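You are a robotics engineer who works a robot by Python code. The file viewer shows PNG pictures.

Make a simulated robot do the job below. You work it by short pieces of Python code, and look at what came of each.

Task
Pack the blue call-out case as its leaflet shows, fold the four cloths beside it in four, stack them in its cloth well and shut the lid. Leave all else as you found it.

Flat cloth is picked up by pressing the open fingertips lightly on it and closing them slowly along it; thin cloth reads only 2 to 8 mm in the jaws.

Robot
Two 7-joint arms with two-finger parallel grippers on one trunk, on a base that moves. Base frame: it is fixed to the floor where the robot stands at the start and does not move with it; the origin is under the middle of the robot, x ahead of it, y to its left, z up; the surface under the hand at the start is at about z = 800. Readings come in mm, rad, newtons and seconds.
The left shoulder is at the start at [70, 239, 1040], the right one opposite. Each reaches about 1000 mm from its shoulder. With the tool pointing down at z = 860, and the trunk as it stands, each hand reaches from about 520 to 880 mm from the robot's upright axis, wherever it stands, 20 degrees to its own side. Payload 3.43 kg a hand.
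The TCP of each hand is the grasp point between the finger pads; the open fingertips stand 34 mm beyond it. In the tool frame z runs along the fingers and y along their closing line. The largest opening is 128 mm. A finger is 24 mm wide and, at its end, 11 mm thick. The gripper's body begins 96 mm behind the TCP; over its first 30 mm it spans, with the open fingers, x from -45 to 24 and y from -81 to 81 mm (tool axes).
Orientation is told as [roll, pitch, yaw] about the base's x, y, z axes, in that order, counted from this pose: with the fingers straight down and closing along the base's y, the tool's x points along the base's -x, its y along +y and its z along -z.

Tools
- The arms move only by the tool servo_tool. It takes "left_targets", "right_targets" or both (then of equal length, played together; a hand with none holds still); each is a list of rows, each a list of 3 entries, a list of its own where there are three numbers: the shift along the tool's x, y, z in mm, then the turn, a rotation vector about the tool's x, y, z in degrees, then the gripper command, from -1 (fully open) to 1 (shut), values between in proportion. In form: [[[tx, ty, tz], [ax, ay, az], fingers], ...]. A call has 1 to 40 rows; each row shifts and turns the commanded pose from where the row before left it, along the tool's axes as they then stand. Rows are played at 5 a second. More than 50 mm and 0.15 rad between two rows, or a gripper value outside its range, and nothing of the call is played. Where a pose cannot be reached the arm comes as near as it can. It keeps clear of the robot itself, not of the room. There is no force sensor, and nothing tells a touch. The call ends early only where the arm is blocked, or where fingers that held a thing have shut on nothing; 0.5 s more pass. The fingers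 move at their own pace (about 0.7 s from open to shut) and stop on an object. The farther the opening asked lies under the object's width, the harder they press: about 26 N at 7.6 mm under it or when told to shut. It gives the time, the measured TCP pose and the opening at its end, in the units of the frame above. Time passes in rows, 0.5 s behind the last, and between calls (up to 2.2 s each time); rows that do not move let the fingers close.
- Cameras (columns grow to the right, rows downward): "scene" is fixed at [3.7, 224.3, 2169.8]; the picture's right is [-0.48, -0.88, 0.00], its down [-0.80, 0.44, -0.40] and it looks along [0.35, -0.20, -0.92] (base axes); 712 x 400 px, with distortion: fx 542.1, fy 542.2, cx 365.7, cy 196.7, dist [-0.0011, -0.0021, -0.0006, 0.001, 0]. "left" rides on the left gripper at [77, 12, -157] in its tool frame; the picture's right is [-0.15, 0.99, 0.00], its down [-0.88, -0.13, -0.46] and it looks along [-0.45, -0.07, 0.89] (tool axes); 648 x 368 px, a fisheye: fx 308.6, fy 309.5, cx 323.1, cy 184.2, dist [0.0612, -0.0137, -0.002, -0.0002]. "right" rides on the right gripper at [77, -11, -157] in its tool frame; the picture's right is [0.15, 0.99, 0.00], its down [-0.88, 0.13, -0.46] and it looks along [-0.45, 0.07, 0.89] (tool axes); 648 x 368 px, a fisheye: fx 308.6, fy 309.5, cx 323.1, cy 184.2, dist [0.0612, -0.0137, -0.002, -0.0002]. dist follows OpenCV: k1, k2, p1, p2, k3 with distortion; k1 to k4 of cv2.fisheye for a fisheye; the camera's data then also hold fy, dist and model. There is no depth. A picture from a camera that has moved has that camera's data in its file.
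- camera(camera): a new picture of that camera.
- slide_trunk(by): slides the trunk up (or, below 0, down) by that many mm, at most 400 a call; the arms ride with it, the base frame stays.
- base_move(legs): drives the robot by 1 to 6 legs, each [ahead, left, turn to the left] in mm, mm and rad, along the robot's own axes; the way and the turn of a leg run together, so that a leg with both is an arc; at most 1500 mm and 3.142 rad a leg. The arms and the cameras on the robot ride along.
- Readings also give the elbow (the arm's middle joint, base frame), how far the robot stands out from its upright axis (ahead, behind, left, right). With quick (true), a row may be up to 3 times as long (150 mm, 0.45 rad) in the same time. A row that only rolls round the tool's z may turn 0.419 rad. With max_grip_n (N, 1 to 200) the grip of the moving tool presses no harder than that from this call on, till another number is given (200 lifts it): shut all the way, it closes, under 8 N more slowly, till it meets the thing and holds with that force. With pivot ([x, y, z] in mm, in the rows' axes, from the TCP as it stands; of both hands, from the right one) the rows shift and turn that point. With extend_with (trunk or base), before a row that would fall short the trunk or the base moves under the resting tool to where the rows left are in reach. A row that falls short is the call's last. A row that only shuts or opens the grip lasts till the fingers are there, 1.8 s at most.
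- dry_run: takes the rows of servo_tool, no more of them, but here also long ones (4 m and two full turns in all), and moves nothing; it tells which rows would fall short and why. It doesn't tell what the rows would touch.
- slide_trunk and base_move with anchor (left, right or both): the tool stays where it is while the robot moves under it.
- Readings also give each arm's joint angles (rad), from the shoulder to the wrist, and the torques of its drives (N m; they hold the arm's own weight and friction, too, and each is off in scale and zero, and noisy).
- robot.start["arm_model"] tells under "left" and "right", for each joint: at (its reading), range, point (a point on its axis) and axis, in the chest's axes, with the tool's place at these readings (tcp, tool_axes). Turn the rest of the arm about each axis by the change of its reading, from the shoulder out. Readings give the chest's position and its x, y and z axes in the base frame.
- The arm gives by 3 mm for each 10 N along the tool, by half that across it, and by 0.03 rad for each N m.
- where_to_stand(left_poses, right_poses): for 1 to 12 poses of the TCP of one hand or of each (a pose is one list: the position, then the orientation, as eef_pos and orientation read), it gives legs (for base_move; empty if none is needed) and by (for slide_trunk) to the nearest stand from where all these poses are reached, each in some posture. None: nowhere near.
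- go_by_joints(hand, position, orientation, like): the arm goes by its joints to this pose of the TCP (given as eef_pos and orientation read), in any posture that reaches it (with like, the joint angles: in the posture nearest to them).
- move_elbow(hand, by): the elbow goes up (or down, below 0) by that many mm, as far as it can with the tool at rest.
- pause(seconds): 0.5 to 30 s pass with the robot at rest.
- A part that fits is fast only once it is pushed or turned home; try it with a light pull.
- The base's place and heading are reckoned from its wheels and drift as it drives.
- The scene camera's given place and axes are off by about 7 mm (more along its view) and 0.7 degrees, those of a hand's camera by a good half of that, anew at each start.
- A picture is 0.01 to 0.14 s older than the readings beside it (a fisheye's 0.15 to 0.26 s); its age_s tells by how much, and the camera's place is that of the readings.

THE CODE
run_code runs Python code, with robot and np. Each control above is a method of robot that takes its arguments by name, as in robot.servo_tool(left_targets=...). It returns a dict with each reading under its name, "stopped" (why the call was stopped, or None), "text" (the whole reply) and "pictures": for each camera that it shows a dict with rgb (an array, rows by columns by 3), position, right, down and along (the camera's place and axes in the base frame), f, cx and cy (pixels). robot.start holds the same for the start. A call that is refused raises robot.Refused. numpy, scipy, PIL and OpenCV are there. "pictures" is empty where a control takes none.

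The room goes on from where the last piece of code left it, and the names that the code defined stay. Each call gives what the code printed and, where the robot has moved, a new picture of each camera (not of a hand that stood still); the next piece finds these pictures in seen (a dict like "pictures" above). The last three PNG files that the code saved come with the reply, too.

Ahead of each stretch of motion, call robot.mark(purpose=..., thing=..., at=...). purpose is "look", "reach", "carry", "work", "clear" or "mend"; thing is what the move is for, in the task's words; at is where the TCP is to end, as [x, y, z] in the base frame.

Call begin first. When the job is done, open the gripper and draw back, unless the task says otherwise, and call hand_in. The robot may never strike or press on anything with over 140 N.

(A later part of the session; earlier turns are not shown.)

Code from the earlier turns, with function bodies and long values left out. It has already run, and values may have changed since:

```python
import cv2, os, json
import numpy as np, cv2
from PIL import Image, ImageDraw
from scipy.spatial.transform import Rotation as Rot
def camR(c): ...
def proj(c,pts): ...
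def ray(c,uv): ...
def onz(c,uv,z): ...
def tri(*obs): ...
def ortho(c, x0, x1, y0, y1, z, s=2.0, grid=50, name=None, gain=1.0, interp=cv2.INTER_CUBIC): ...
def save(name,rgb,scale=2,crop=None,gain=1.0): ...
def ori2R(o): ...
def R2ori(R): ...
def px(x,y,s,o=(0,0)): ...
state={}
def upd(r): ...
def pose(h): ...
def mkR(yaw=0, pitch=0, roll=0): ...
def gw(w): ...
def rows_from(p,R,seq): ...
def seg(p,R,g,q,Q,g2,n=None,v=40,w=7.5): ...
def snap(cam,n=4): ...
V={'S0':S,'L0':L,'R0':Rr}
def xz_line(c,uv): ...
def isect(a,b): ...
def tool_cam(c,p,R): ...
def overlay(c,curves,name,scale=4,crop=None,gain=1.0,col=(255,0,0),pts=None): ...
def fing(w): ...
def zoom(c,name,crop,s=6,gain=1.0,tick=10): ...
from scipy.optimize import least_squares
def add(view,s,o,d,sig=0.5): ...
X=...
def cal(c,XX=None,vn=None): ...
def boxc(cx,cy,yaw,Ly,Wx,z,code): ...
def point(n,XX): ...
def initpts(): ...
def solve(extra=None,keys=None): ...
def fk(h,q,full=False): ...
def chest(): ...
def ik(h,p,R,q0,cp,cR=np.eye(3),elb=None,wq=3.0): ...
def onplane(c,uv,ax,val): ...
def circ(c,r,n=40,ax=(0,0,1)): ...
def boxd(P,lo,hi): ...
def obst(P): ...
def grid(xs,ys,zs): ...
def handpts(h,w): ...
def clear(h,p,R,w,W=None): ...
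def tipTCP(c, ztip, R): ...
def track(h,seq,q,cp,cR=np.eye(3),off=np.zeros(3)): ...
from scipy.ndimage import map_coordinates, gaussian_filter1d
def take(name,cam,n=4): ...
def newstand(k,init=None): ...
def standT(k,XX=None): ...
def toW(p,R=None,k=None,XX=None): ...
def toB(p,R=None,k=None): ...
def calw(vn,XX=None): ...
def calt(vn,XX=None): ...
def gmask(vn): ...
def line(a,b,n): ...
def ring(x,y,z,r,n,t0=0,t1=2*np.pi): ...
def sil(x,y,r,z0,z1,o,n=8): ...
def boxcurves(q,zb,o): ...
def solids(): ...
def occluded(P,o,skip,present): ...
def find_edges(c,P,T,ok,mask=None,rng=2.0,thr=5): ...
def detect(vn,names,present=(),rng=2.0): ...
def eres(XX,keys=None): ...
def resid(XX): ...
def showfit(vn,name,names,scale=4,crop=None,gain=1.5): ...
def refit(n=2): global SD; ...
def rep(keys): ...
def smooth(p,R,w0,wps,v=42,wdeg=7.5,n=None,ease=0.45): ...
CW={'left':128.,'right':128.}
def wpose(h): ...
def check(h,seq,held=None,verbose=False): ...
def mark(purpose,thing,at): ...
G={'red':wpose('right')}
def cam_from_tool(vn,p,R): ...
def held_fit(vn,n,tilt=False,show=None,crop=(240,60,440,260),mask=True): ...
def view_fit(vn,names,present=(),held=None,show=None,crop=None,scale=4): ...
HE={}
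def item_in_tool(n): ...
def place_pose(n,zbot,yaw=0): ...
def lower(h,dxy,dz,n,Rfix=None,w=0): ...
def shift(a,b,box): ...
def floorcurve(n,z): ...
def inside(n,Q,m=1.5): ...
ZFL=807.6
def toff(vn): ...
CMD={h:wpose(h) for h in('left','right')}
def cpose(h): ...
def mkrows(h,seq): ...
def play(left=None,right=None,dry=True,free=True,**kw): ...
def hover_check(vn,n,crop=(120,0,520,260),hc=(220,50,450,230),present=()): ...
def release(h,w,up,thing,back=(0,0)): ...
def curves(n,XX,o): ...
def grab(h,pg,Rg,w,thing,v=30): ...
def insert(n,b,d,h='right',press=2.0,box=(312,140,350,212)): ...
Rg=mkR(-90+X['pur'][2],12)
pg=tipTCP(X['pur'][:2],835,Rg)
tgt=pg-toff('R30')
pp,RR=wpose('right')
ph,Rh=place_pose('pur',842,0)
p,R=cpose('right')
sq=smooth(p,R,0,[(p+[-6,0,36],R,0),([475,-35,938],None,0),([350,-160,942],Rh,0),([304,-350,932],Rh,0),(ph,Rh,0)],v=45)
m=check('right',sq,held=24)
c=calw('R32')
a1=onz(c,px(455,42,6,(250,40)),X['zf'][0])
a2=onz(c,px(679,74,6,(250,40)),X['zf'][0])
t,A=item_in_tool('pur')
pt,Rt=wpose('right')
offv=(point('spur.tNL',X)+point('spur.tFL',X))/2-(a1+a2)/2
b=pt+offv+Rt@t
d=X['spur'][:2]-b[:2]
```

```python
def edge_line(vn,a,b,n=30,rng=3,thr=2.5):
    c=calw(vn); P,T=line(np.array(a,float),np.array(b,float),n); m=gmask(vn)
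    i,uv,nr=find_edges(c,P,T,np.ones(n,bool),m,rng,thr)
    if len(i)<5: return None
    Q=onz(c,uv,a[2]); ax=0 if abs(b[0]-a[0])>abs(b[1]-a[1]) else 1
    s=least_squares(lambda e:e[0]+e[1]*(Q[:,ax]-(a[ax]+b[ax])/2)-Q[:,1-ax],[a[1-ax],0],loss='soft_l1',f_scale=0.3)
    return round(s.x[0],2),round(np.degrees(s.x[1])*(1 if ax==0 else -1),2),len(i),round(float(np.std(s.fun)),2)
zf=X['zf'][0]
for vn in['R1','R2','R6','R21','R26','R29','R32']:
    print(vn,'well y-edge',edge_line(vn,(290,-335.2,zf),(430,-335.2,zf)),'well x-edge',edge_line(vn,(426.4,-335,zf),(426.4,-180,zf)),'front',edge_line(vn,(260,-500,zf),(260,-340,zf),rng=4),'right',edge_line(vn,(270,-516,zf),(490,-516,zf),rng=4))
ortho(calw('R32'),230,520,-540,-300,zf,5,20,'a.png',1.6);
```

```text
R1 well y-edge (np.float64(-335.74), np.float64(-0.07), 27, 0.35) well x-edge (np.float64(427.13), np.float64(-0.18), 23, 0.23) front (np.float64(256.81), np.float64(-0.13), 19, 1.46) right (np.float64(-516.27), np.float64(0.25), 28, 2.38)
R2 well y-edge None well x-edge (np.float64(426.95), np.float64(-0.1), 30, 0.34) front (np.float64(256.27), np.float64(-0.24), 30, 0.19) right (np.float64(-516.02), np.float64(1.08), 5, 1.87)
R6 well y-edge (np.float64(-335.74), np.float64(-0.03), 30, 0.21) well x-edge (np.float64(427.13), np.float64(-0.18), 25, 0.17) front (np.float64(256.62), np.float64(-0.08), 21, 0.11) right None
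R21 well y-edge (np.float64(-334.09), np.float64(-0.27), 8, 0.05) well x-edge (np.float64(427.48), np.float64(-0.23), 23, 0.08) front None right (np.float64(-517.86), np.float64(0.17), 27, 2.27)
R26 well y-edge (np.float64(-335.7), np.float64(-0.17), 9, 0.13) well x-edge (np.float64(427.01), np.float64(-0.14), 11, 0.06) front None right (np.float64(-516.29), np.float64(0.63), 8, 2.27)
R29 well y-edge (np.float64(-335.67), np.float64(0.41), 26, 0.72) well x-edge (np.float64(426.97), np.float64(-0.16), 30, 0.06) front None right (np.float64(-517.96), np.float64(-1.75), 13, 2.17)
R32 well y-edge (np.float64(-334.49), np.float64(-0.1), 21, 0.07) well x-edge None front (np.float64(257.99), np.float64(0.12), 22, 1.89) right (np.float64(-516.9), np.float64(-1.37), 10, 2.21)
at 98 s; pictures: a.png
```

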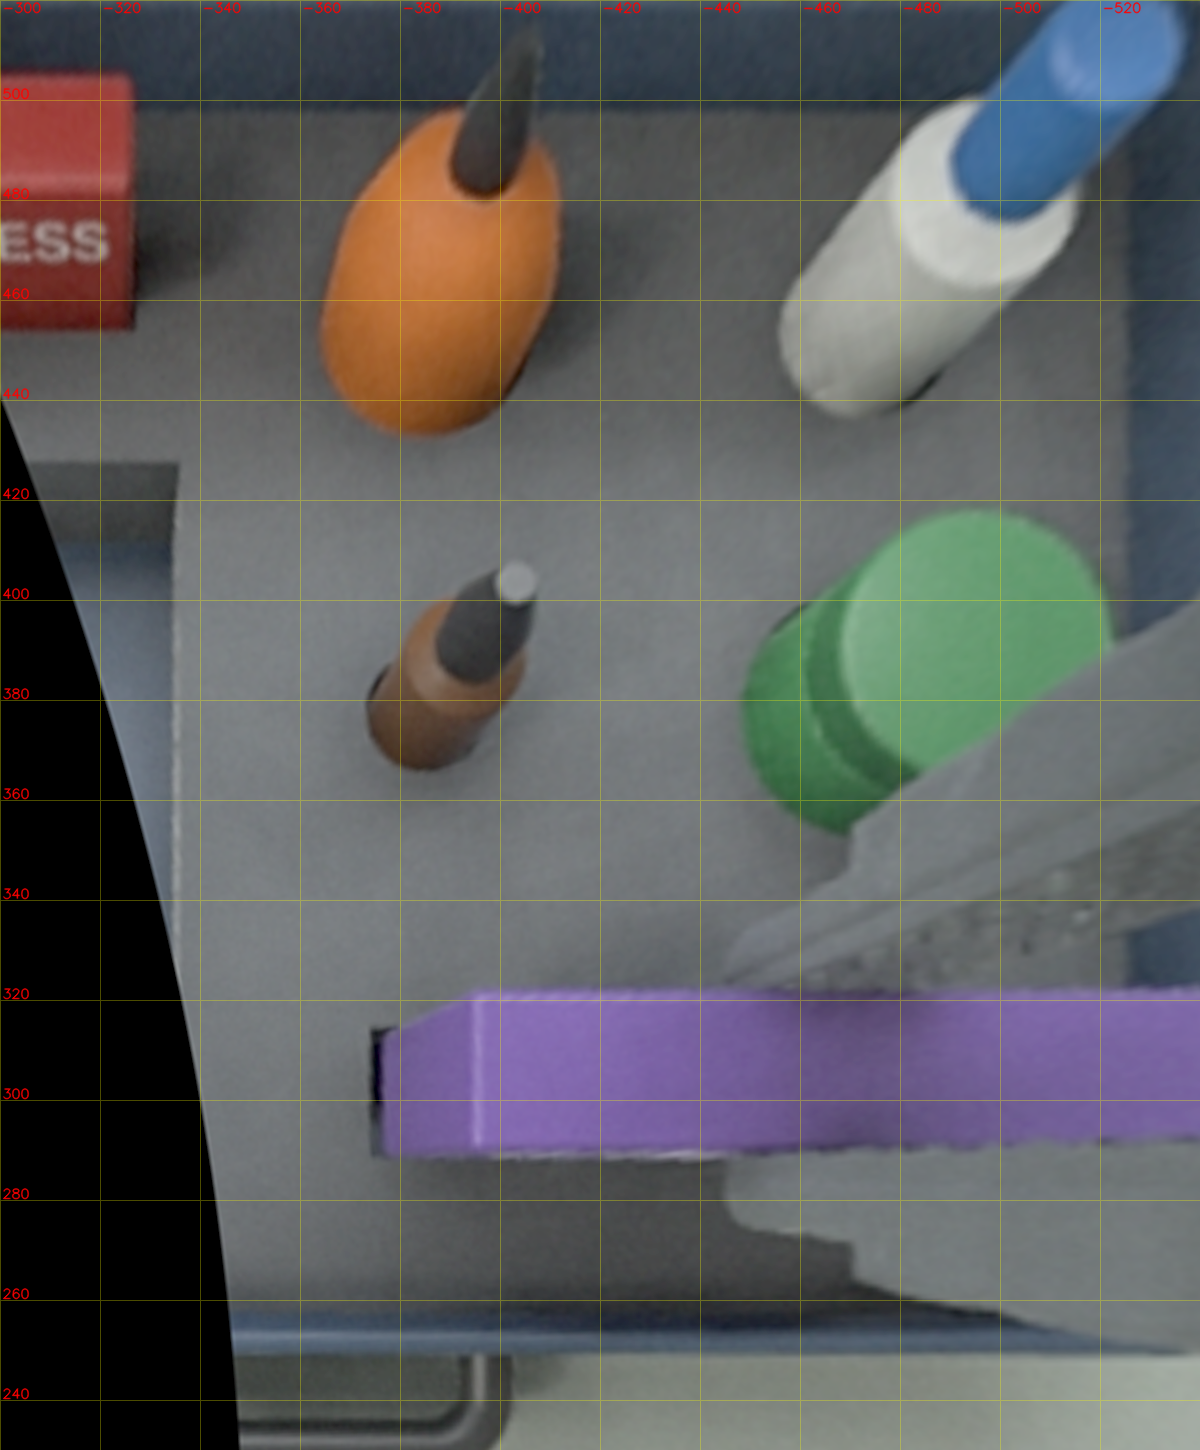

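```python
_ins=insert
def insert(n,b,d,h='right',press=2.0,box=(312,140,350,212),dR=np.eye(3)):
    w=CW[h]; a=snap(h,2)
    p,R=cpose(h); R=dR@R; z0=wpose(h)[0][2]; d3=np.r_[d,0]
    dz=b[2]-(X['zf'][0]-6)
    r=play(**{h:[(p+d3-[0,0,dz*0.25],R,w),(p+d3-[0,0,dz*0.6],R,w),(p+d3-[0,0,dz],R,w)]},dry=False,free=False)
    lag=wpose(h)[0][2]-(z0-dz); s=shift(a,snap(h,2),box); print('lag at mouth',lag,r[h+'_joint torques'],'slip px',s)
    if lag>1.5 or r['stopped'] or s is None or np.linalg.norm(s)>1.5: return False
    p,R=cpose(h); dz2=X['zf'][0]-6-ZFL+press
    r=play(**{h:[(p-[0,0,dz2*t],R,w) for t in(0.45,0.85,1)]},dry=False,free=False)
    zb=b[2]+wpose(h)[0][2]-z0; print('bottom now',zb,r[h+'_joint torques'],'slip px',shift(a,snap(h,2),box))
    return abs(zb-ZFL)<1.6
ok=insert('pur',b,np.array([0.75,-0.1]),box=(328,66,362,100),dR=Rot.from_euler('xyz',[-0.15,0,-0.2],degrees=True).as_matrix()); print(ok)
```

```text
right t 99.2 stopped None at [ 301.82 -428.63  897.9 ] err [ 0.39 -0.28  0.58] rot err [-0.07 -0.   -0.04] w 23.2 elbow [-23.0, -429.0, 1040.0] q [1.925, 1.628, -1.648, 1.881, -1.719, 1.888, -1.368]
lag at mouth 0.7124940395682415 [6.68, -8.12, 11.8, 0.48, -0.91, 0.12, 0.04] slip px [-0.63 -0.07]
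right t 100.1 stopped None at [ 302.12 -428.73  875.9 ] err [ 0.69 -0.38  2.34] rot err [-0.01 -0.11  0.1 ] w 23.2 elbow [-28.0, -429.0, 1037.0] q [1.885, 1.641, -1.67, 1.89, -1.735, 1.829, -1.36]
bottom now 808.0719878025031 [4.8, -7.38, 9.37, -0.62, -0.32, -0.05, -0.06] slip px [-0.62  0.12]
True
at 100 s; pictures: scene, right
```

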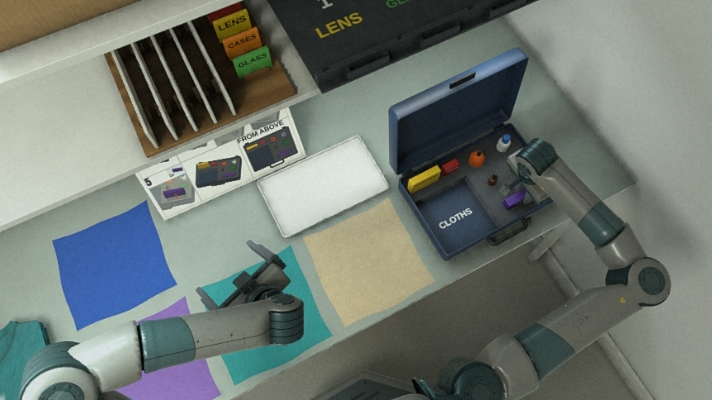

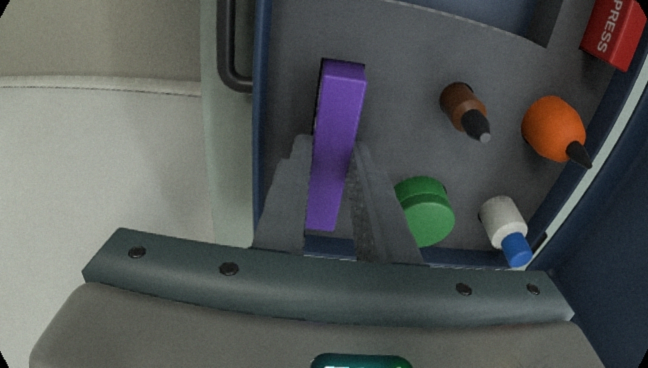

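```python
r=release('right',35,58,'UV lamp of the kit',(0,10))
take('S4','scene',6); take('R33','right')
ortho(calw('S4'),150,900,-560,850,800,1.2,50,'a.png',1.2)
save('b.png',V['R33']['rgb'],2.5,None,1.4);
```

```text
right t 101.3 stopped None at [ 302.08 -419.33  933.1 ] err [ 0.66 -0.98 -0.3 ] rot err [ 0.05 -0.11  0.1 ] w 35.2 elbow [-12.0, -428.0, 1047.0] q [1.929, 1.6, -1.56, 1.878, -1.684, 1.976, -1.353]
at 101 s; pictures: scene, right, a.png, b.png
```

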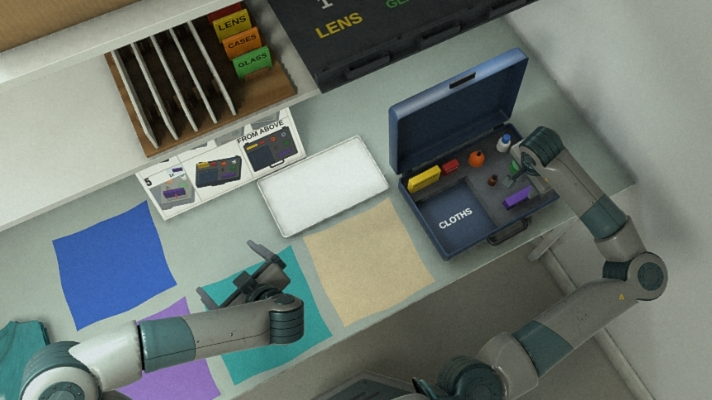

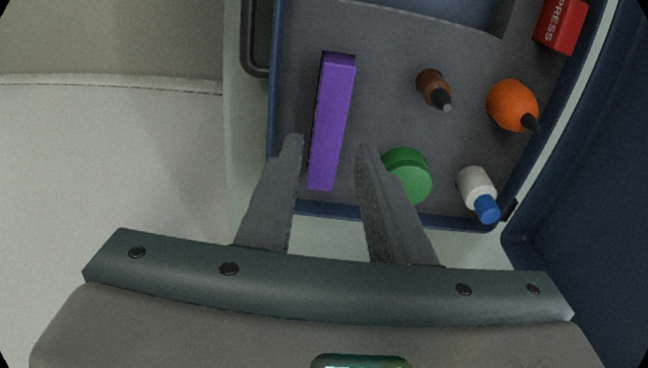

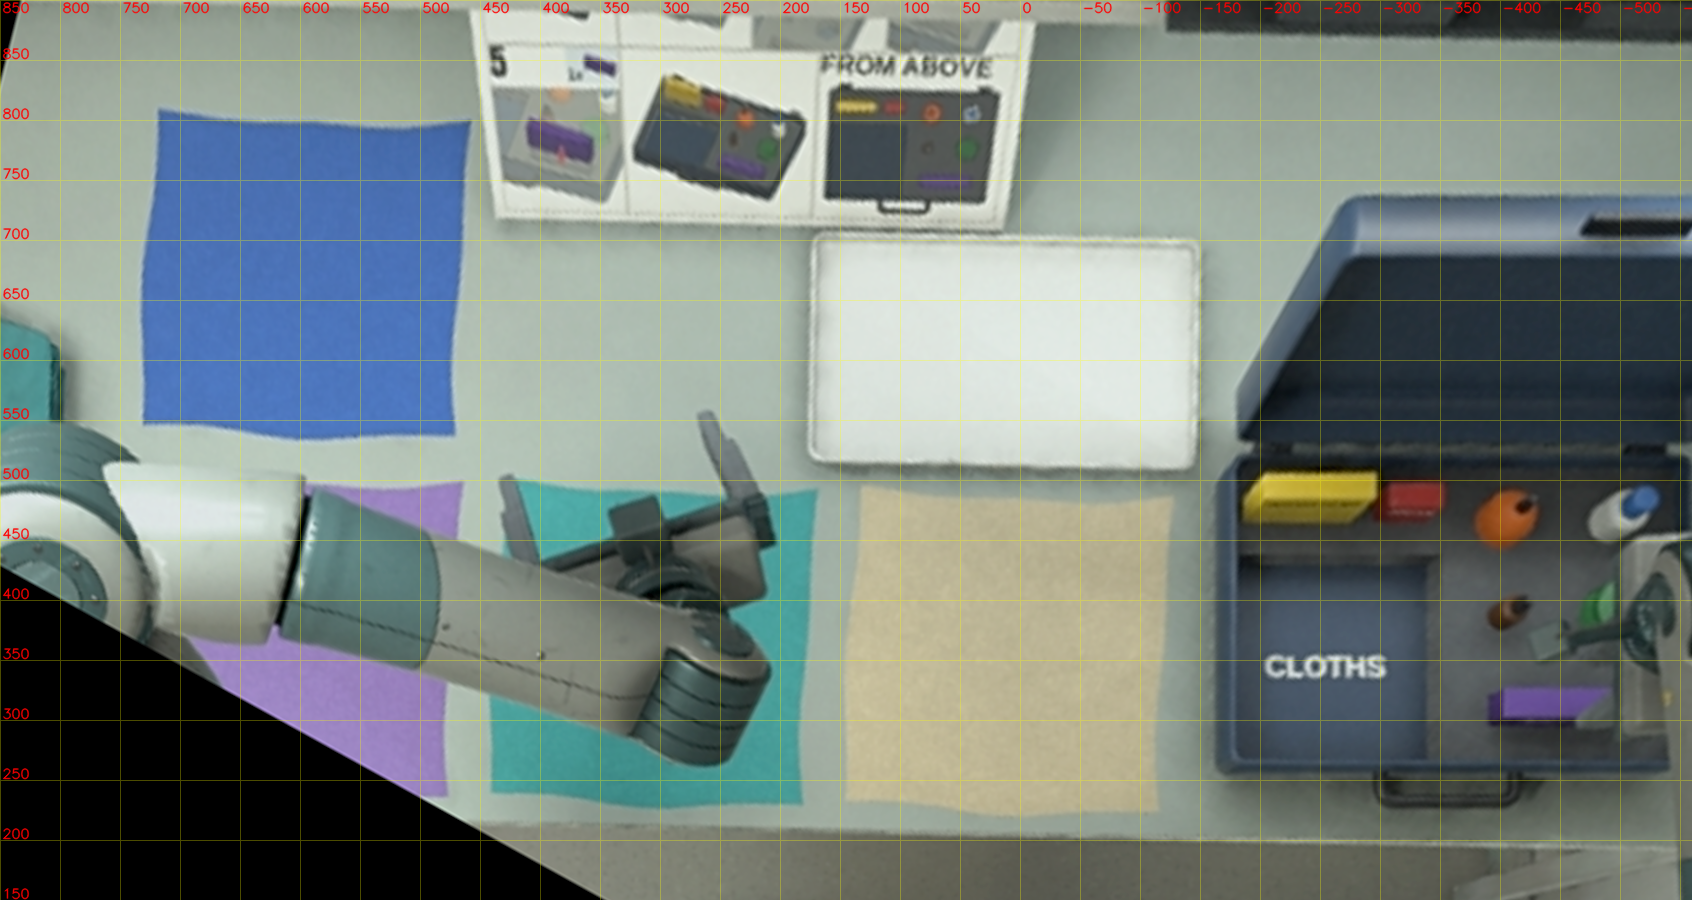

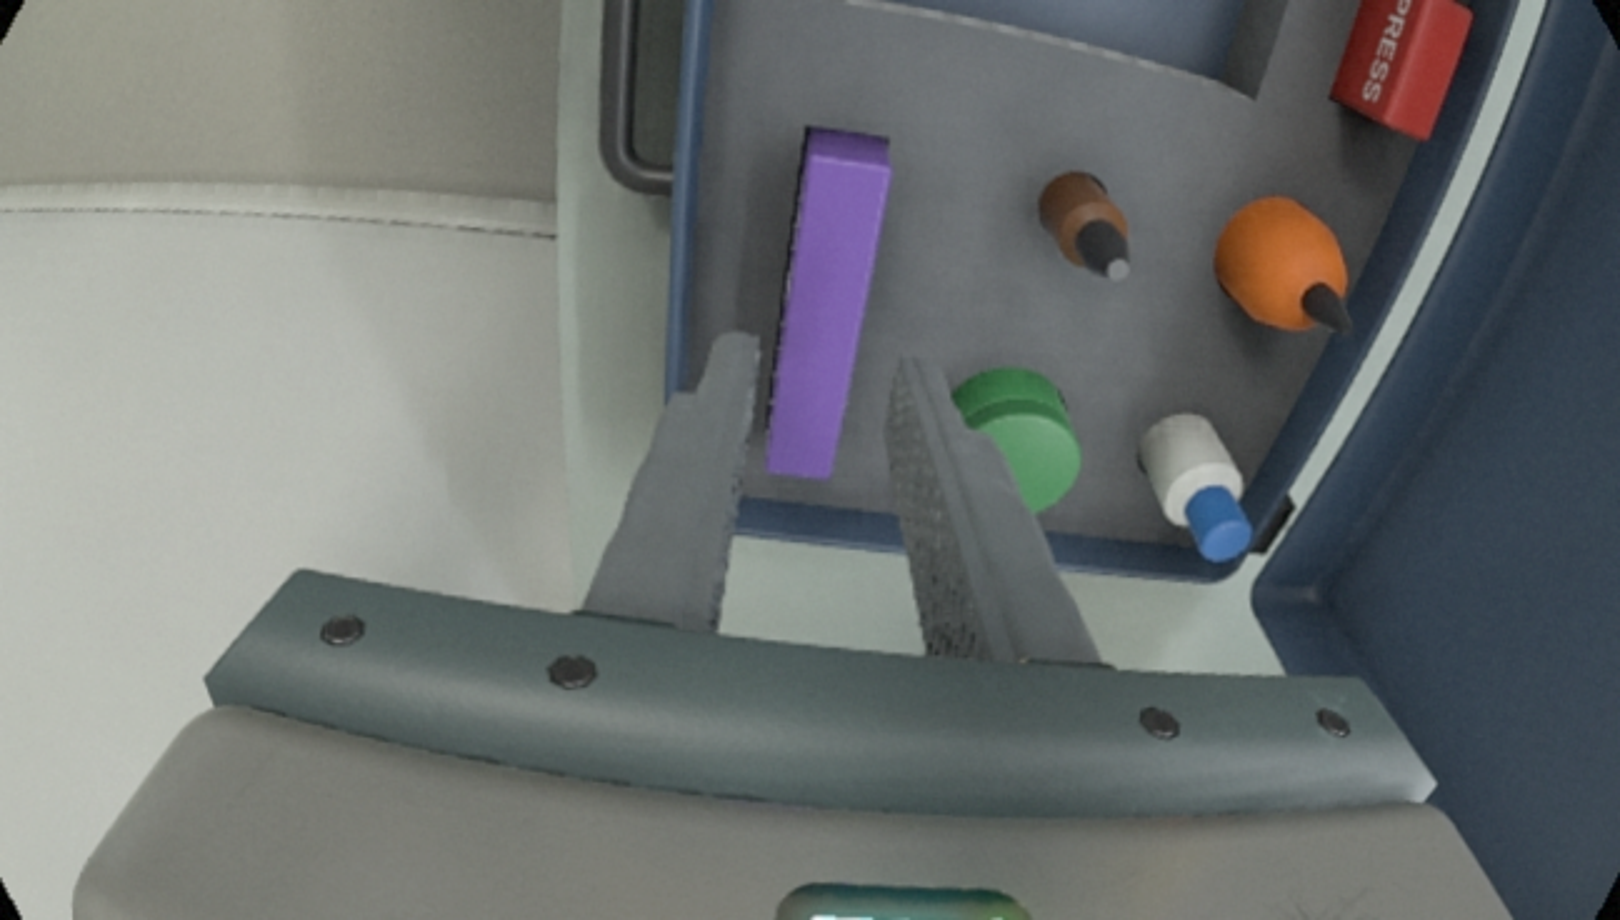

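```python
import matplotlib; matplotlib.use('Agg'); import matplotlib.pyplot as plt
fig,ax=plt.subplots(3,1,figsize=(16,10))
for k,(vn,y0,y1) in enumerate([('R24',-124,128),('R25',-120,128),('R30',-124,60)]):
    c=calw(vn); ys=np.arange(y0,y1,1.); xs=np.arange(470,503,0.1)
    Pq=np.stack(np.meshgrid(xs,ys,indexing='ij')+(np.full((len(xs),len(ys)),800.),),-1); uv=proj(c,Pq)
    im=c['rgb'].astype(float); f=map_coordinates(im[...,0]-im[...,2],[uv[...,1],uv[...,0]],order=1)
    g=-gaussian_filter1d(f,12,axis=0,order=1); e=xs[g.argmax(0)]
    ax[k].plot(ys,e,'.-'); ax[k].grid(); ax[k].set_title(vn)
plt.tight_layout(); plt.savefig('a.png',dpi=90); plt.close()
print({k:X[k] for k in X if k[:2]=='t.'},X['zt'])
```

```text
Traceback (most recent call last):
  File "code63", line 2, in <module>
    import matplotlib; matplotlib.use('Agg'); import matplotlib.pyplot as plt
    ^^^^^^^^^^^^^^^^^
ModuleNotFoundError: No module named 'matplotlib'
at 101 s; pictures: none, as the robot has not moved
```

```python
img=np.full((900,1600,3),255,np.uint8)
for k,(vn,y0,y1) in enumerate([('R24',-124,128),('R25',-120,128),('R30',-124,60)]):
    c=calw(vn); ys=np.arange(y0,y1,1.); xs=np.arange(470,503,0.1)
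    Pq=np.stack(list(np.meshgrid(xs,ys,indexing='ij'))+[np.full((len(xs),len(ys)),800.)],-1); uv=proj(c,Pq)
    im=c['rgb'].astype(float); f=map_coordinates(im[...,0]-im[...,2],[uv[...,1],uv[...,0]],order=1)
    g=-gaussian_filter1d(f,12,axis=0,order=1); e=xs[g.argmax(0)]
    for y,x in zip(ys,e): cv2.circle(img,(int((y+130)*6),int(520+k*130-(x-480)*30)),2,[(255,0,0),(0,150,0),(0,0,255)][k],-1)
for y in range(-120,130,20): cv2.line(img,((y+130)*6,0),((y+130)*6,900),(200,200,200)); cv2.putText(img,str(y),((y+130)*6,15),0,.5,(0,0,0))
Image.fromarray(img).save('a.png')
print({k:X[k] for k in X if k[:2]=='t.'},X['zt'])
```

```text
{'t.blFL': array([808.58, 717.35]), 't.blFR': array([799.53, 457.57]), 't.beFR': array([ 486.65, -127.99]), 't.beFL': array([495.76, 132.89]), 't.puNR': array([237.4 , 477.71]), 't.puFR': array([498.36, 464.23]), 't.teNL': array([239.9 , 439.44]), 't.beNR': array([ 223.74, -114.63]), 't.puFL': array([507.  , 724.74]), 't.teFL': array([501.8 , 428.11]), 't.blNL': array([546.38, 730.53]), 't.beNL': array([232.75, 144.07]), 't.teFR': array([492.98, 168.11]), 't.blNR': array([536.75, 470.2 ])} [799.16]
at 101 s; pictures: a.png
```

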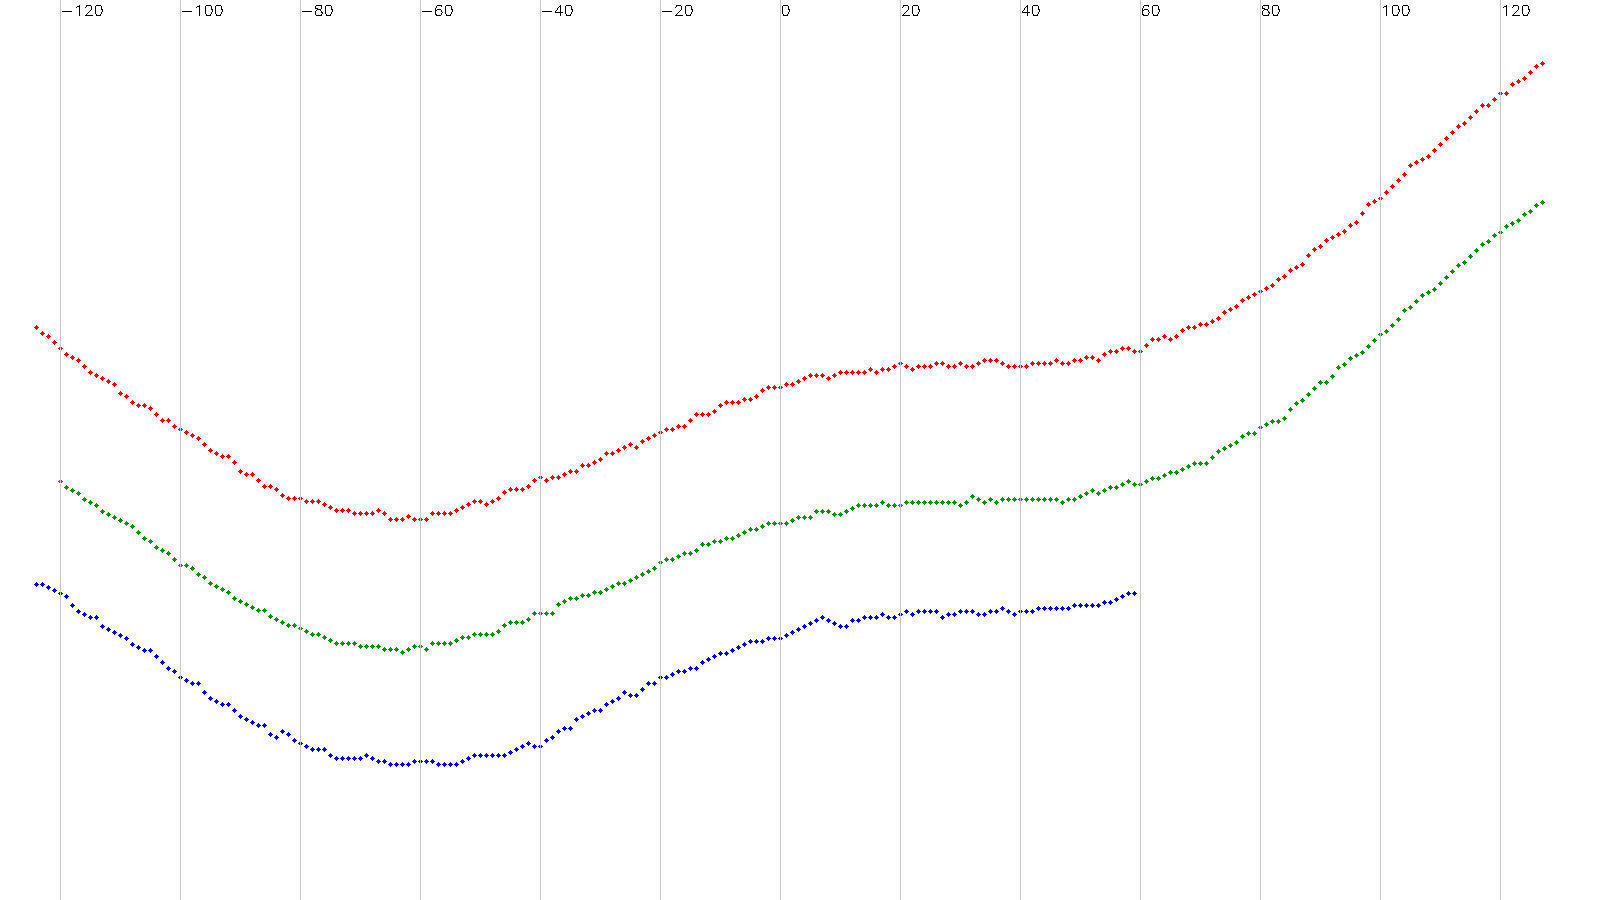

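```python
CL={'beige':['beNR','beNL','beFL','beFR'],'teal':[None,'teNL','teFL','teFR'],'purple':['puNR',None,'puFL','puFR'],'blue':['blNR','blNL','blFL','blFR']}
COR={}
for k,v in CL.items():
    P=[None if n is None else X['t.'+n] for n in v]
    for i in range(4):
        if P[i] is None: P[i]=P[i-1]+P[(i+1)%4]-P[(i+2)%4]
    COR[k]=np.array(P); print(k,COR[k].mean(0),np.degrees(np.arctan2(*(COR[k][2]+COR[k][3]-COR[k][0]-COR[k][1])[::-1])))
def Rhand(h,yaw=0,tilt=0,lean=0):
    # fingers closing along the room's x; tilt>0: wrist toward the robot; lean>0: wrist outward
    s=1 if h=='left' else -1
    return Rot.from_euler('z',yaw,degrees=True).as_matrix()@Rot.from_euler('y',-tilt,degrees=True).as_matrix()@mkR(s*90,-lean)
def tipp(t,R): return np.asarray(t,float)-R[:,2]*34
for base in[(-97,240,1040),(-97,240,1140)]:
    print(base)
    for k in('teal','beige'):
        c=COR[k].mean(0)
        for h,s in(('left',1),('right',-1)):
            q=np.array(state[h+'_joint angles']); 
            for nm,t,R in[('pinch',[c[0],c[1]+s*107,800],Rhand(h,0,0,3)),('lift',[c[0]+30,c[1]+s*107,920],Rhand(h,0,0,3)),('lay',[c[0]-70,c[1]+s*107,815],Rhand(h,0,30,3))]:
                q,e,W=ik(h,tipp(t,R),R,q,np.array(base,float),wq=1); print('  ',k,h,nm,q,round(e,1),W[3].round())
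    q=np.array(state['right_joint angles'])
    for nm,t,R in[('p2',[335,303,800],mkR(0,0)),('lift',[335,303,985],mkR(0,0)),('over',[400,-253,985],mkR(-90,0)),('lay',[305,-253,825],Rhand('right',0,20))]:
        q,e,W=ik('right',tipp(t,R),R,q,np.array(base,float),wq=1); print('  ',nm,q,round(e,1),W[3].round(),clear('right',tipp(t,R),R,8,W))
c=COR['teal'].mean(0)
for sep,lean in[(107,0),(107,3),(100,5),(95,8)]:
    a={}
    for h,s in(('left',1),('right',-1)):
        R=Rhand(h,-2,0,lean); p,R0_=cpose(h); a[h+'_targets']=rows_from(p,R0_,[(tipp([c[0],c[1]+s*(sep+60),880],R),R,0),(tipp([c[0],c[1]+s*sep,810],R),R,0)])
    print(sep,lean,robot.dry_run(**a)['text'])
```

```text
beige [359.72   8.59] -2.672395762418646
teal [366.44 303.78] -2.476901790280173
purple [372.2  601.22] -2.957341393651994
blue [672.81 593.91] -2.8152679949119714
(-97, 240, 1040)
   teal left pinch [ 1.91  0.74 -1.9   2.24 -1.43  1.29 -0.13] 0.0 [ 292.  747. 1142.]
   teal left lift [ 2.06  0.72 -1.78  2.06 -1.17  1.46 -0.28] 0.0 [ 275.  740. 1197.]
   teal left lay [ 2.01  0.63 -1.93  2.49 -1.66  1.33  0.27] 78.1 [ 304.  710. 1184.]
   teal right pinch [ 1.6   0.45 -1.52  2.13 -1.52  1.56  0.11] 0.0 [ 369. -155. 1054.]
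   teal right lift [ 1.76  0.43 -1.39  1.96 -1.3   1.69 -0.  ] 0.0 [ 364. -148. 1125.]
   teal right lay [ 1.52  0.2  -1.45  2.49 -1.82  1.99  0.65] 36.4 [ 396.  -50. 1023.]
   beige left pinch [ 1.82  0.02 -1.77  1.82 -1.37  1.28  0.18] 0.0 [ 387.  459. 1143.]
   beige left lift [ 1.95  0.04 -1.62  1.66 -1.19  1.45  0.03] 0.0 [ 369.  467. 1200.]
   beige left lay [ 1.89 -0.19 -1.74  2.25 -1.84  1.56  0.89] 0.0 [ 364.  367. 1167.]
   beige right pinch [ 1.67  1.19 -1.61  2.22 -1.48  1.55 -0.54] 0.0 [ 157. -383. 1061.]
   beige right lift [ 1.86  1.11 -1.51  2.05 -1.27  1.75 -0.59] 0.0 [ 181. -366. 1108.]
   beige right lay [ 0.83  1.53 -0.71  2.49 -1.63  1.32 -0.66] 65.5 [  16. -424. 1033.]
   p2 [ 1.58  0.15 -1.5   2.   -1.53  1.63 -1.28] 0.0 [ 398.  -29. 1050.] {'lid': 123, 'shelf': 187, 'wall': 661, 'leaf': 313, 'rim': 174}
   lift [ 1.84  0.13 -1.27  1.85 -1.21  1.8  -1.34] 0.0 [ 380.  -21. 1167.] {'lid': 153, 'shelf': 131, 'wall': 669, 'leaf': 406, 'rim': 242}
   over [ 1.98  1.24 -1.5   1.75 -1.34  1.99 -1.  ] 0.0 [ 126. -391. 1112.] {'lid': 66, 'shelf': 110, 'wall': 298, 'leaf': 409, 'rim': 149}
   lay [ 1.89  1.76 -1.72  2.38 -1.69  1.45 -0.94] 0.0 [ -73. -424. 1022.] {'lid': 195, 'shelf': 332, 'wall': 265, 'leaf': 413, 'rim': 10}
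(-97, 240, 1140)
   teal left pinch [ 1.68  0.73 -1.93  2.22 -1.68  1.24 -0.08] 0.0 [ 309.  744. 1165.]
   teal left lift [ 1.86  0.74 -1.8   2.14 -1.39  1.38 -0.21] 0.0 [ 297.  745. 1231.]
   teal left lay [ 1.51  0.65 -1.82  2.49 -2.08  1.57  0.32] 73.6 [ 330.  714. 1109.]
   teal right pinch [ 1.34  0.45 -1.51  2.11 -1.77  1.59  0.08] 0.0 [ 360. -155. 1053.]
   teal right lift [ 1.52  0.44 -1.37  2.03 -1.53  1.69  0.02] 0.0 [ 372. -149. 1130.]
   teal right lay [ 1.29  0.23 -1.68  2.49 -2.24  1.99  0.6 ] 28.6 [ 378.  -63. 1023.]
   beige left pinch [ 1.6   0.02 -1.81  1.81 -1.6   1.29  0.22] 0.0 [ 399.  456. 1148.]
   beige left lift [ 1.75  0.04 -1.65  1.73 -1.4   1.42  0.1 ] 0.0 [ 392.  467. 1217.]
   beige left lay [ 1.6  -0.21 -1.88  2.22 -2.11  1.68  0.89] 0.0 [ 382.  361. 1142.]
   beige right pinch [ 1.47  1.18 -1.67  2.2  -1.69  1.39 -0.54] 0.0 [ 161. -382. 1119.]
   beige right lift [ 1.67  1.14 -1.55  2.12 -1.45  1.6  -0.59] 0.0 [ 176. -374. 1163.]
   beige right lay [ 0.46  1.54 -0.81  2.49 -2.08  1.01 -0.58] 58.5 [   7. -425. 1118.]
   p2 [ 1.4   0.15 -1.6   1.99 -1.74  1.59 -1.3 ] 0.0 [ 392.  -30. 1070.] {'lid': 127, 'shelf': 176, 'wall': 659, 'leaf': 313, 'rim': 190}
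   lift [ 1.67  0.14 -1.35  1.96 -1.39  1.74 -1.29] 0.0 [ 396.  -24. 1192.] {'lid': 149, 'shelf': 109, 'wall': 666, 'leaf': 406, 'rim': 290}
   over [ 1.65  1.31 -1.36  1.87 -1.46  1.84 -0.99] 0.0 [ 112. -402. 1161.] {'lid': 66, 'shelf': 110, 'wall': 287, 'leaf': 409, 'rim': 149}
   lay [ 1.49  1.74 -1.72  2.37 -1.95  1.13 -0.86] 0.0 [ -72. -425. 1140.] {'lid': 195, 'shelf': 332, 'wall': 265, 'leaf': 413, 'rim': 10}
107 0 every row is in reach
107 3 every row is in reach
100 5 every row is in reach
95 8 every row is in reach
at 101 s; pictures: scene
```

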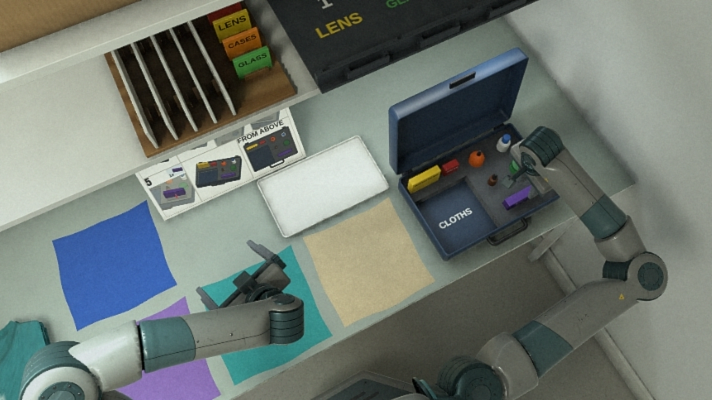

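```python
for sep,lean in[(100,0),(90,0),(75,0)]:
    a={}
    for h,s in(('left',1),('right',-1)):
        R=Rhand(h,-2,0,lean); p,R0_=cpose(h); a[h+'_targets']=rows_from(p,R0_,[(tipp([c[0],c[1]+s*(sep+60),880],R),R,0),(tipp([c[0],c[1]+s*sep,810],R),R,0)])
    print(sep,lean,robot.dry_run(**a)['text'])
def boxwire(lo,hi,p,R):
    out=[]
    for ax in range(3):
        o=[i for i in range(3) if i!=ax]
        for u in(lo,hi):
            for v in(lo,hi):
                a=np.zeros(3);a[o[0]]=u[o[0]];a[o[1]]=v[o[1]];b=a.copy();a[ax]=lo[ax];b[ax]=hi[ax]; out.append([p+R@a,p+R@b])
    return out
p,R=V['R0']['tool']
im1=overlay(calw('S1'),boxwire((62,-31,-190),(105,9,-150),p,R)+boxwire((-45,-66,-160),(24,66,-96),p,R),None,7,(510,40,640,170),1.5)
p,R=wpose('right')
im2=overlay(calw('S4'),boxwire((62,-31,-190),(105,9,-150),p,R)+boxwire((-45,-66,-160),(24,66,-96),p,R),None,7,(480,100,590,230),1.5)
Image.fromarray(np.hstack([im1,im2])).save('a.png')
```

```text
100 0 every row is in reach
90 0 every row is in reach
75 0 every row is in reach
at 101 s; pictures: scene, a.png
```

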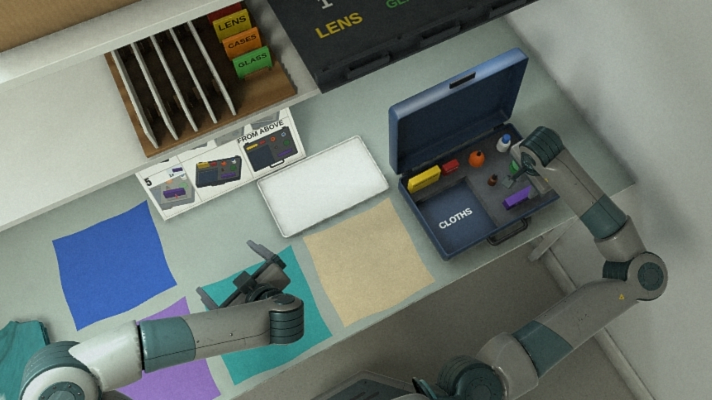

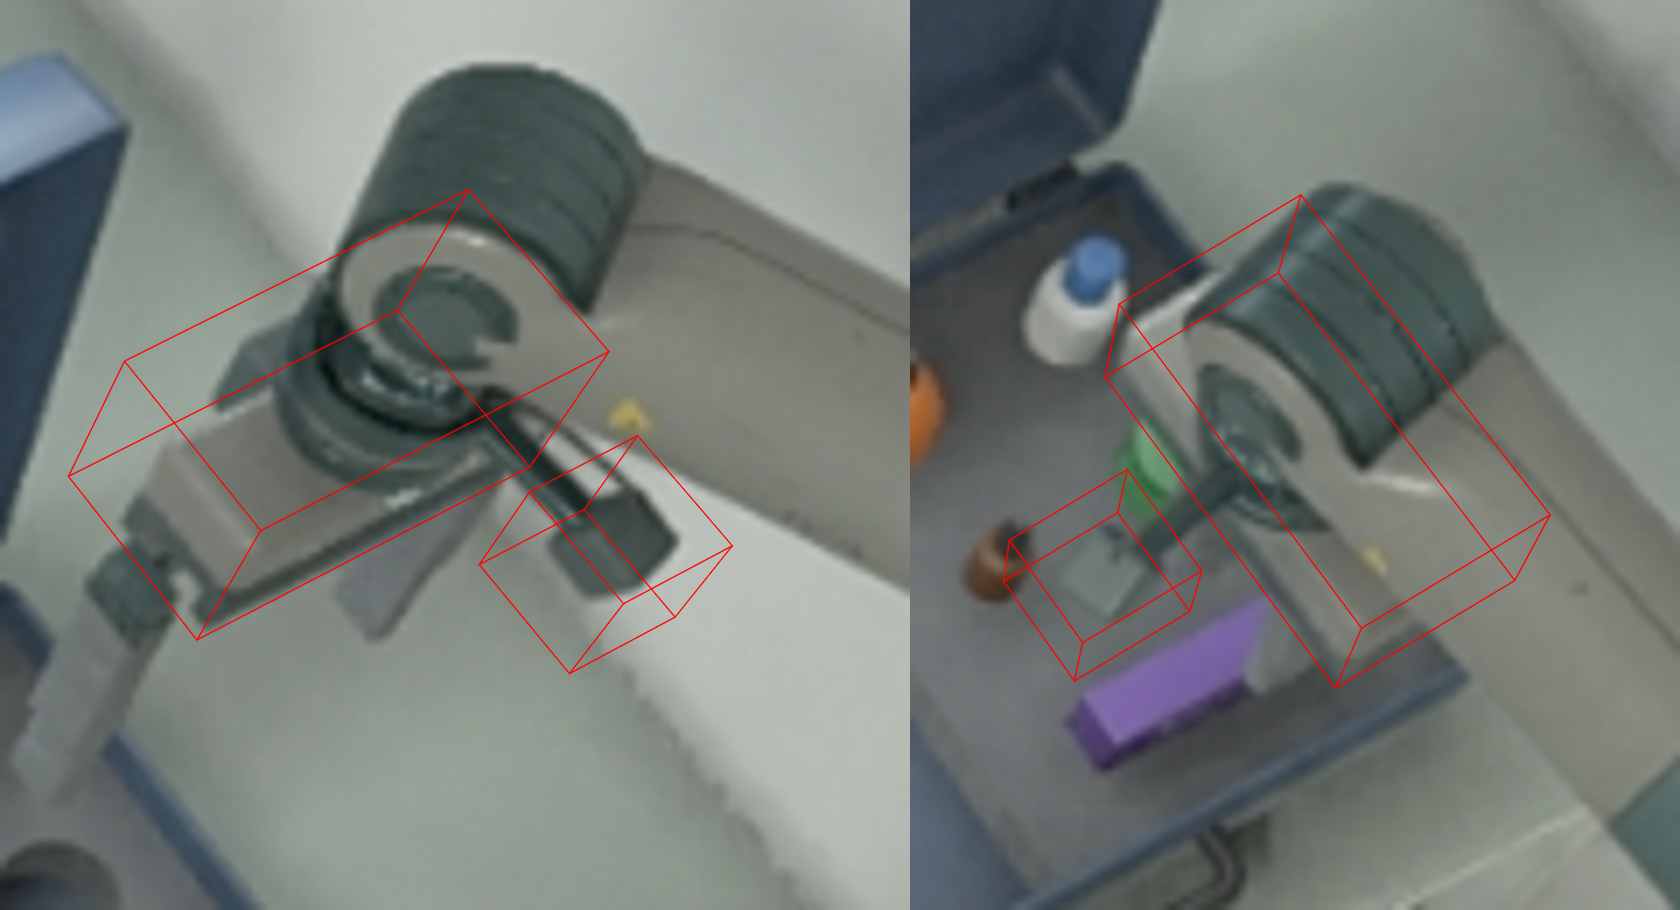

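```python
def handsolid(h,p,R,w):
    s=1 if h=='left' else -1
    P=np.r_[grid(np.linspace(-45,24,5),np.linspace(-66,66,9),np.linspace(-96,-140,3)),grid([30,50,70,85,99],[s*12-14,s*12,s*12+14],[-152,-170,-188]),handpts(h,w)[128:-8]]
    return p+P@R.T
from scipy.spatial.distance import cdist
def gap(L,Rs):
    m=1e9
    cp,cR=chest(); Wd={}
    for h,seq in(('left',L),('right',Rs)):
        q=np.array(state[h+'_joint angles']); off=cp+cR@fk(h,q)[0]-pose(h)[0]
        Wd[h]=[toW(x[2]) for x in track(h,[toB(a,b)+(w,) for a,b,w in seq],q,cp,cR,off)]
    for i,((a,A,wa),(b,B,wb)) in enumerate(zip(L,Rs)):
        S=[]
        for h,p,R,w in(('left',a,A,wa),('right',b,B,wb)):
            P=handsolid(h,p,R,w); W=Wd[h][i]; S.append((np.r_[P,[p-R[:,2]*170,p-R[:,2]*236],np.linspace(W[5],W[3],8)],np.r_[np.zeros(len(P)),38,48,np.linspace(38,60,8)]))
        m=min(m,(cdist(S[0][0],S[1][0])-S[0][1][:,None]-S[1][1][None]).min())
    return m
def both(wl,wr,**kw):
    L=smooth(*cpose('left'),CW['left'],wl,**kw); Rs=smooth(*cpose('right'),CW['right'],wr,**kw); n=max(len(L),len(Rs))
    return smooth(*cpose('left'),CW['left'],wl,n=n,**kw),smooth(*cpose('right'),CW['right'],wr,n=n,**kw)
def midline(k):
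    P=COR[k]; c=P.mean(0); u=(P[2]+P[3]-P[0]-P[1]); u/=np.linalg.norm(u); v=(P[1]+P[2]-P[0]-P[3]); v/=np.linalg.norm(v)
    yaw=(np.degrees(np.arctan2(u[1],u[0]))+np.degrees(np.arctan2(-v[0],v[1])))/2
    return c,np.degrees(np.arctan2(-v[0],v[1]))
def pair(c,yaw,z,sep=106,tilt=0,lean=2):
    v=np.array([-np.sin(np.radians(yaw)),np.cos(np.radians(yaw))]); o={}
    for h,s in(('left',1),('right',-1)):
        R=Rhand(h,yaw,tilt,lean); o[h]=(tipp(np.r_[np.asarray(c)+s*sep*v,z],R),R)
    return o
CMD['left']=wpose('left')
c,yaw=midline('teal'); T=pair(c,yaw,818); print(c,yaw,T['left'][0],T['right'][0])
L,Rs=both([([385,455,990],mkR(65,18),80),(T['left'][0]+[0,10,40],T['left'][1],64),(*T['left'],62)],
          [([320,-200,940],mkR(-91,6),45),([350,80,920],T['right'][1],60),(T['right'][0]+[0,-14,24],None,62),(*T['right'],62)],v=47,wdeg=8)
print(len(L),gap(L,Rs)); check('left',L); check('right',Rs);
print(robot.dry_run(left_targets=mkrows('left',L),right_targets=mkrows('right',Rs))['text'])
```

```text
[366.44 303.78] -1.9421954065004137 [370.07 410.9  851.98] [362.81 196.65 851.98]
15 27.103229023549307
left clear {'lid': 426, 'shelf': 178, 'wall': 966, 'leaf': 266, 'rim': 464} ikerr 0.0 end q [ 1.98  0.73 -1.93  2.22 -1.37  1.29 -0.19] elbow [ 292.  739. 1162.]
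right clear {'lid': 101, 'shelf': 166, 'wall': 259, 'leaf': 273, 'rim': 47} ikerr 0.1 end q [ 1.76  0.43 -1.64  2.12 -1.42  1.46  0.15] elbow [ 369. -149. 1110.]
every row is in reach
at 101 s; pictures: scene
```

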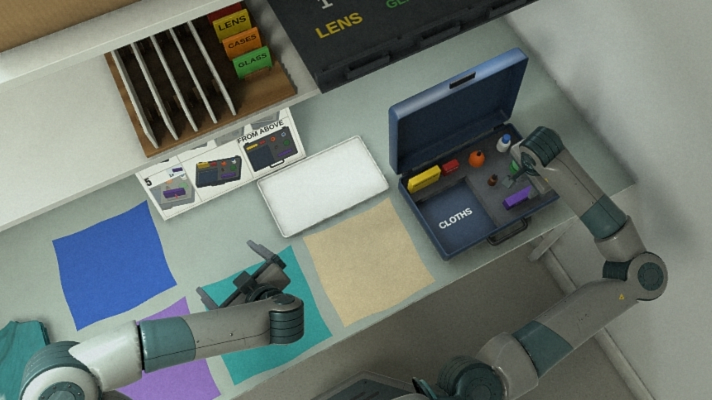

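```python
mark('reach','teal cloth',T['right'][0]-[0,0,18])
r=play(left=L,right=Rs)
take('L3','left'); take('R34','right')
o1=ortho(calw('L3'),200,540,300,520,800,2.5,20,'a.png'); o2=ortho(calw('R34'),200,540,100,320,800,2.5,20,'b.png')
Image.fromarray(np.hstack([np.array(Image.open('a.png')),np.array(Image.open('b.png'))])).save('a.png'); os.remove('b.png')
```

```text
left t 105.6 stopped None at [370.53 410.04 852.  ] err [ 0.46 -0.86  0.02] rot err [-0.12  0.12 -0.12] w 64.0 elbow [292.0, 740.0, 1161.0] q [1.962, 0.724, -1.908, 2.227, -1.375, 1.306, -0.178]
right t 105.6 stopped None at [363.44 196.61 851.  ] err [ 0.64 -0.04 -0.98] rot err [-0.11  0.12  0.09] w 60.1 elbow [366.0, -149.0, 1114.0] q [1.759, 0.429, -1.648, 2.129, -1.431, 1.45, 0.15]
at 106 s; pictures: scene, right, left, a.png
```

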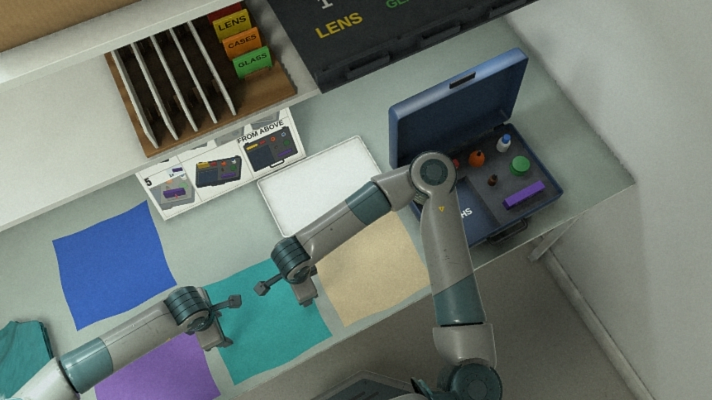

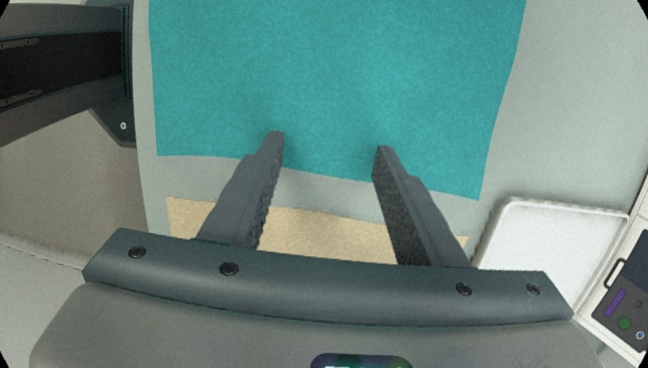

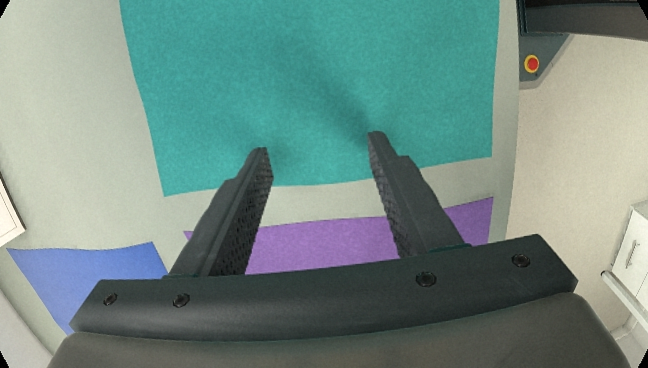

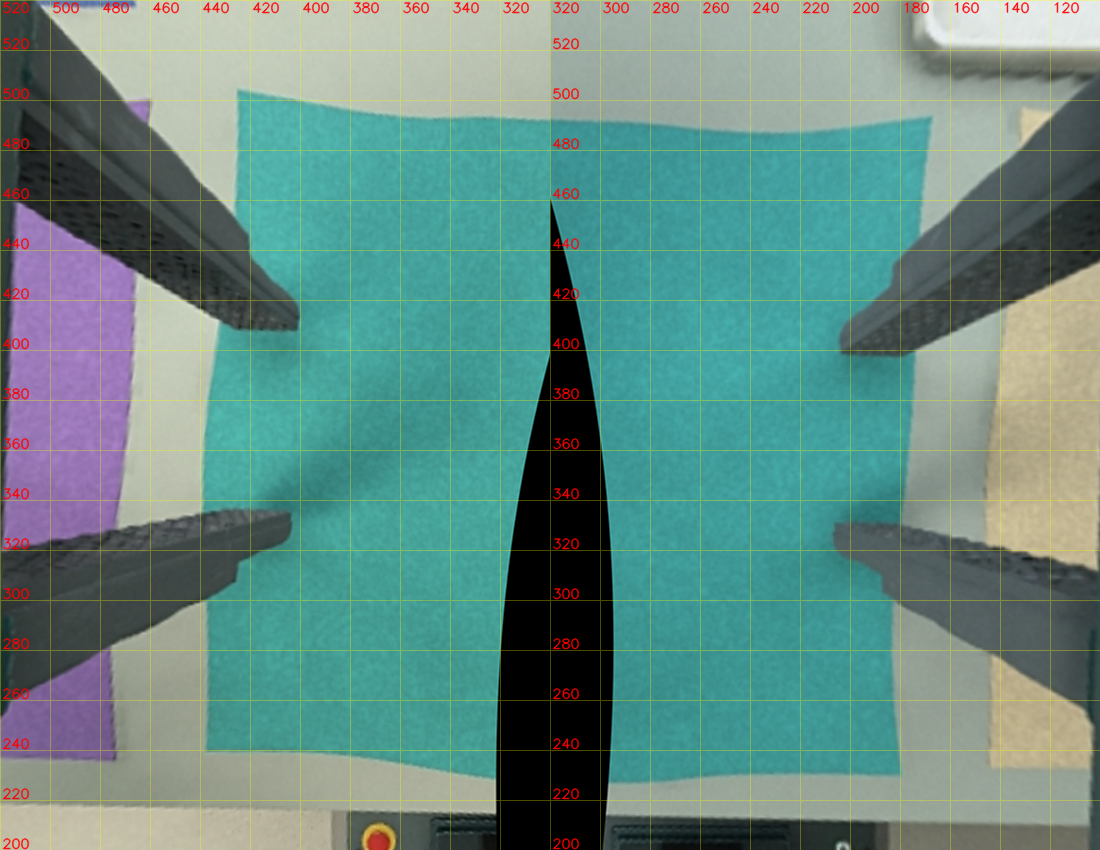

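```python
def tips(h):
    p,R=wpose(h); return p+R[:,2]*34
c=np.array([365.8,306.5]); yaw=-2.4
seqs=[pair(c,yaw,z) for z in(807,801,798.5)]
CW['left']=CW['right']=62
r=play(left=[s['left']+(62,) for s in seqs],right=[s['right']+(62,) for s in seqs],dry=False,free=False)
print(tips('left'),tips('right'),r['left_joint torques'],r['right_joint torques'])
```

```text
left t 106.9 stopped None at [370.22 413.44 835.4 ] err [-0.07 -0.15  2.92] rot err [-0.01  0.   -0.06] w 61.8 elbow [293.0, 741.0, 1153.0] q [1.944, 0.726, -1.937, 2.231, -1.412, 1.281, -0.183]
right t 106.9 stopped None at [361.63 199.2  835.4 ] err [ 0.32 -0.2   2.92] rot err [-0.22  0.01  0.03] w 60.1 elbow [369.0, -145.0, 1103.0] q [1.737, 0.421, -1.663, 2.133, -1.464, 1.44, 0.171]
[370.17 412.25 801.42] [361.68 200.26 801.42] [16.78, -6.93, 6.34, -1.38, 0.16, -0.31, 0.22] [14.43, -1.93, 7.85, -0.3, 0.23, -0.07, -0.05]
at 107 s; pictures: scene, right, left
```

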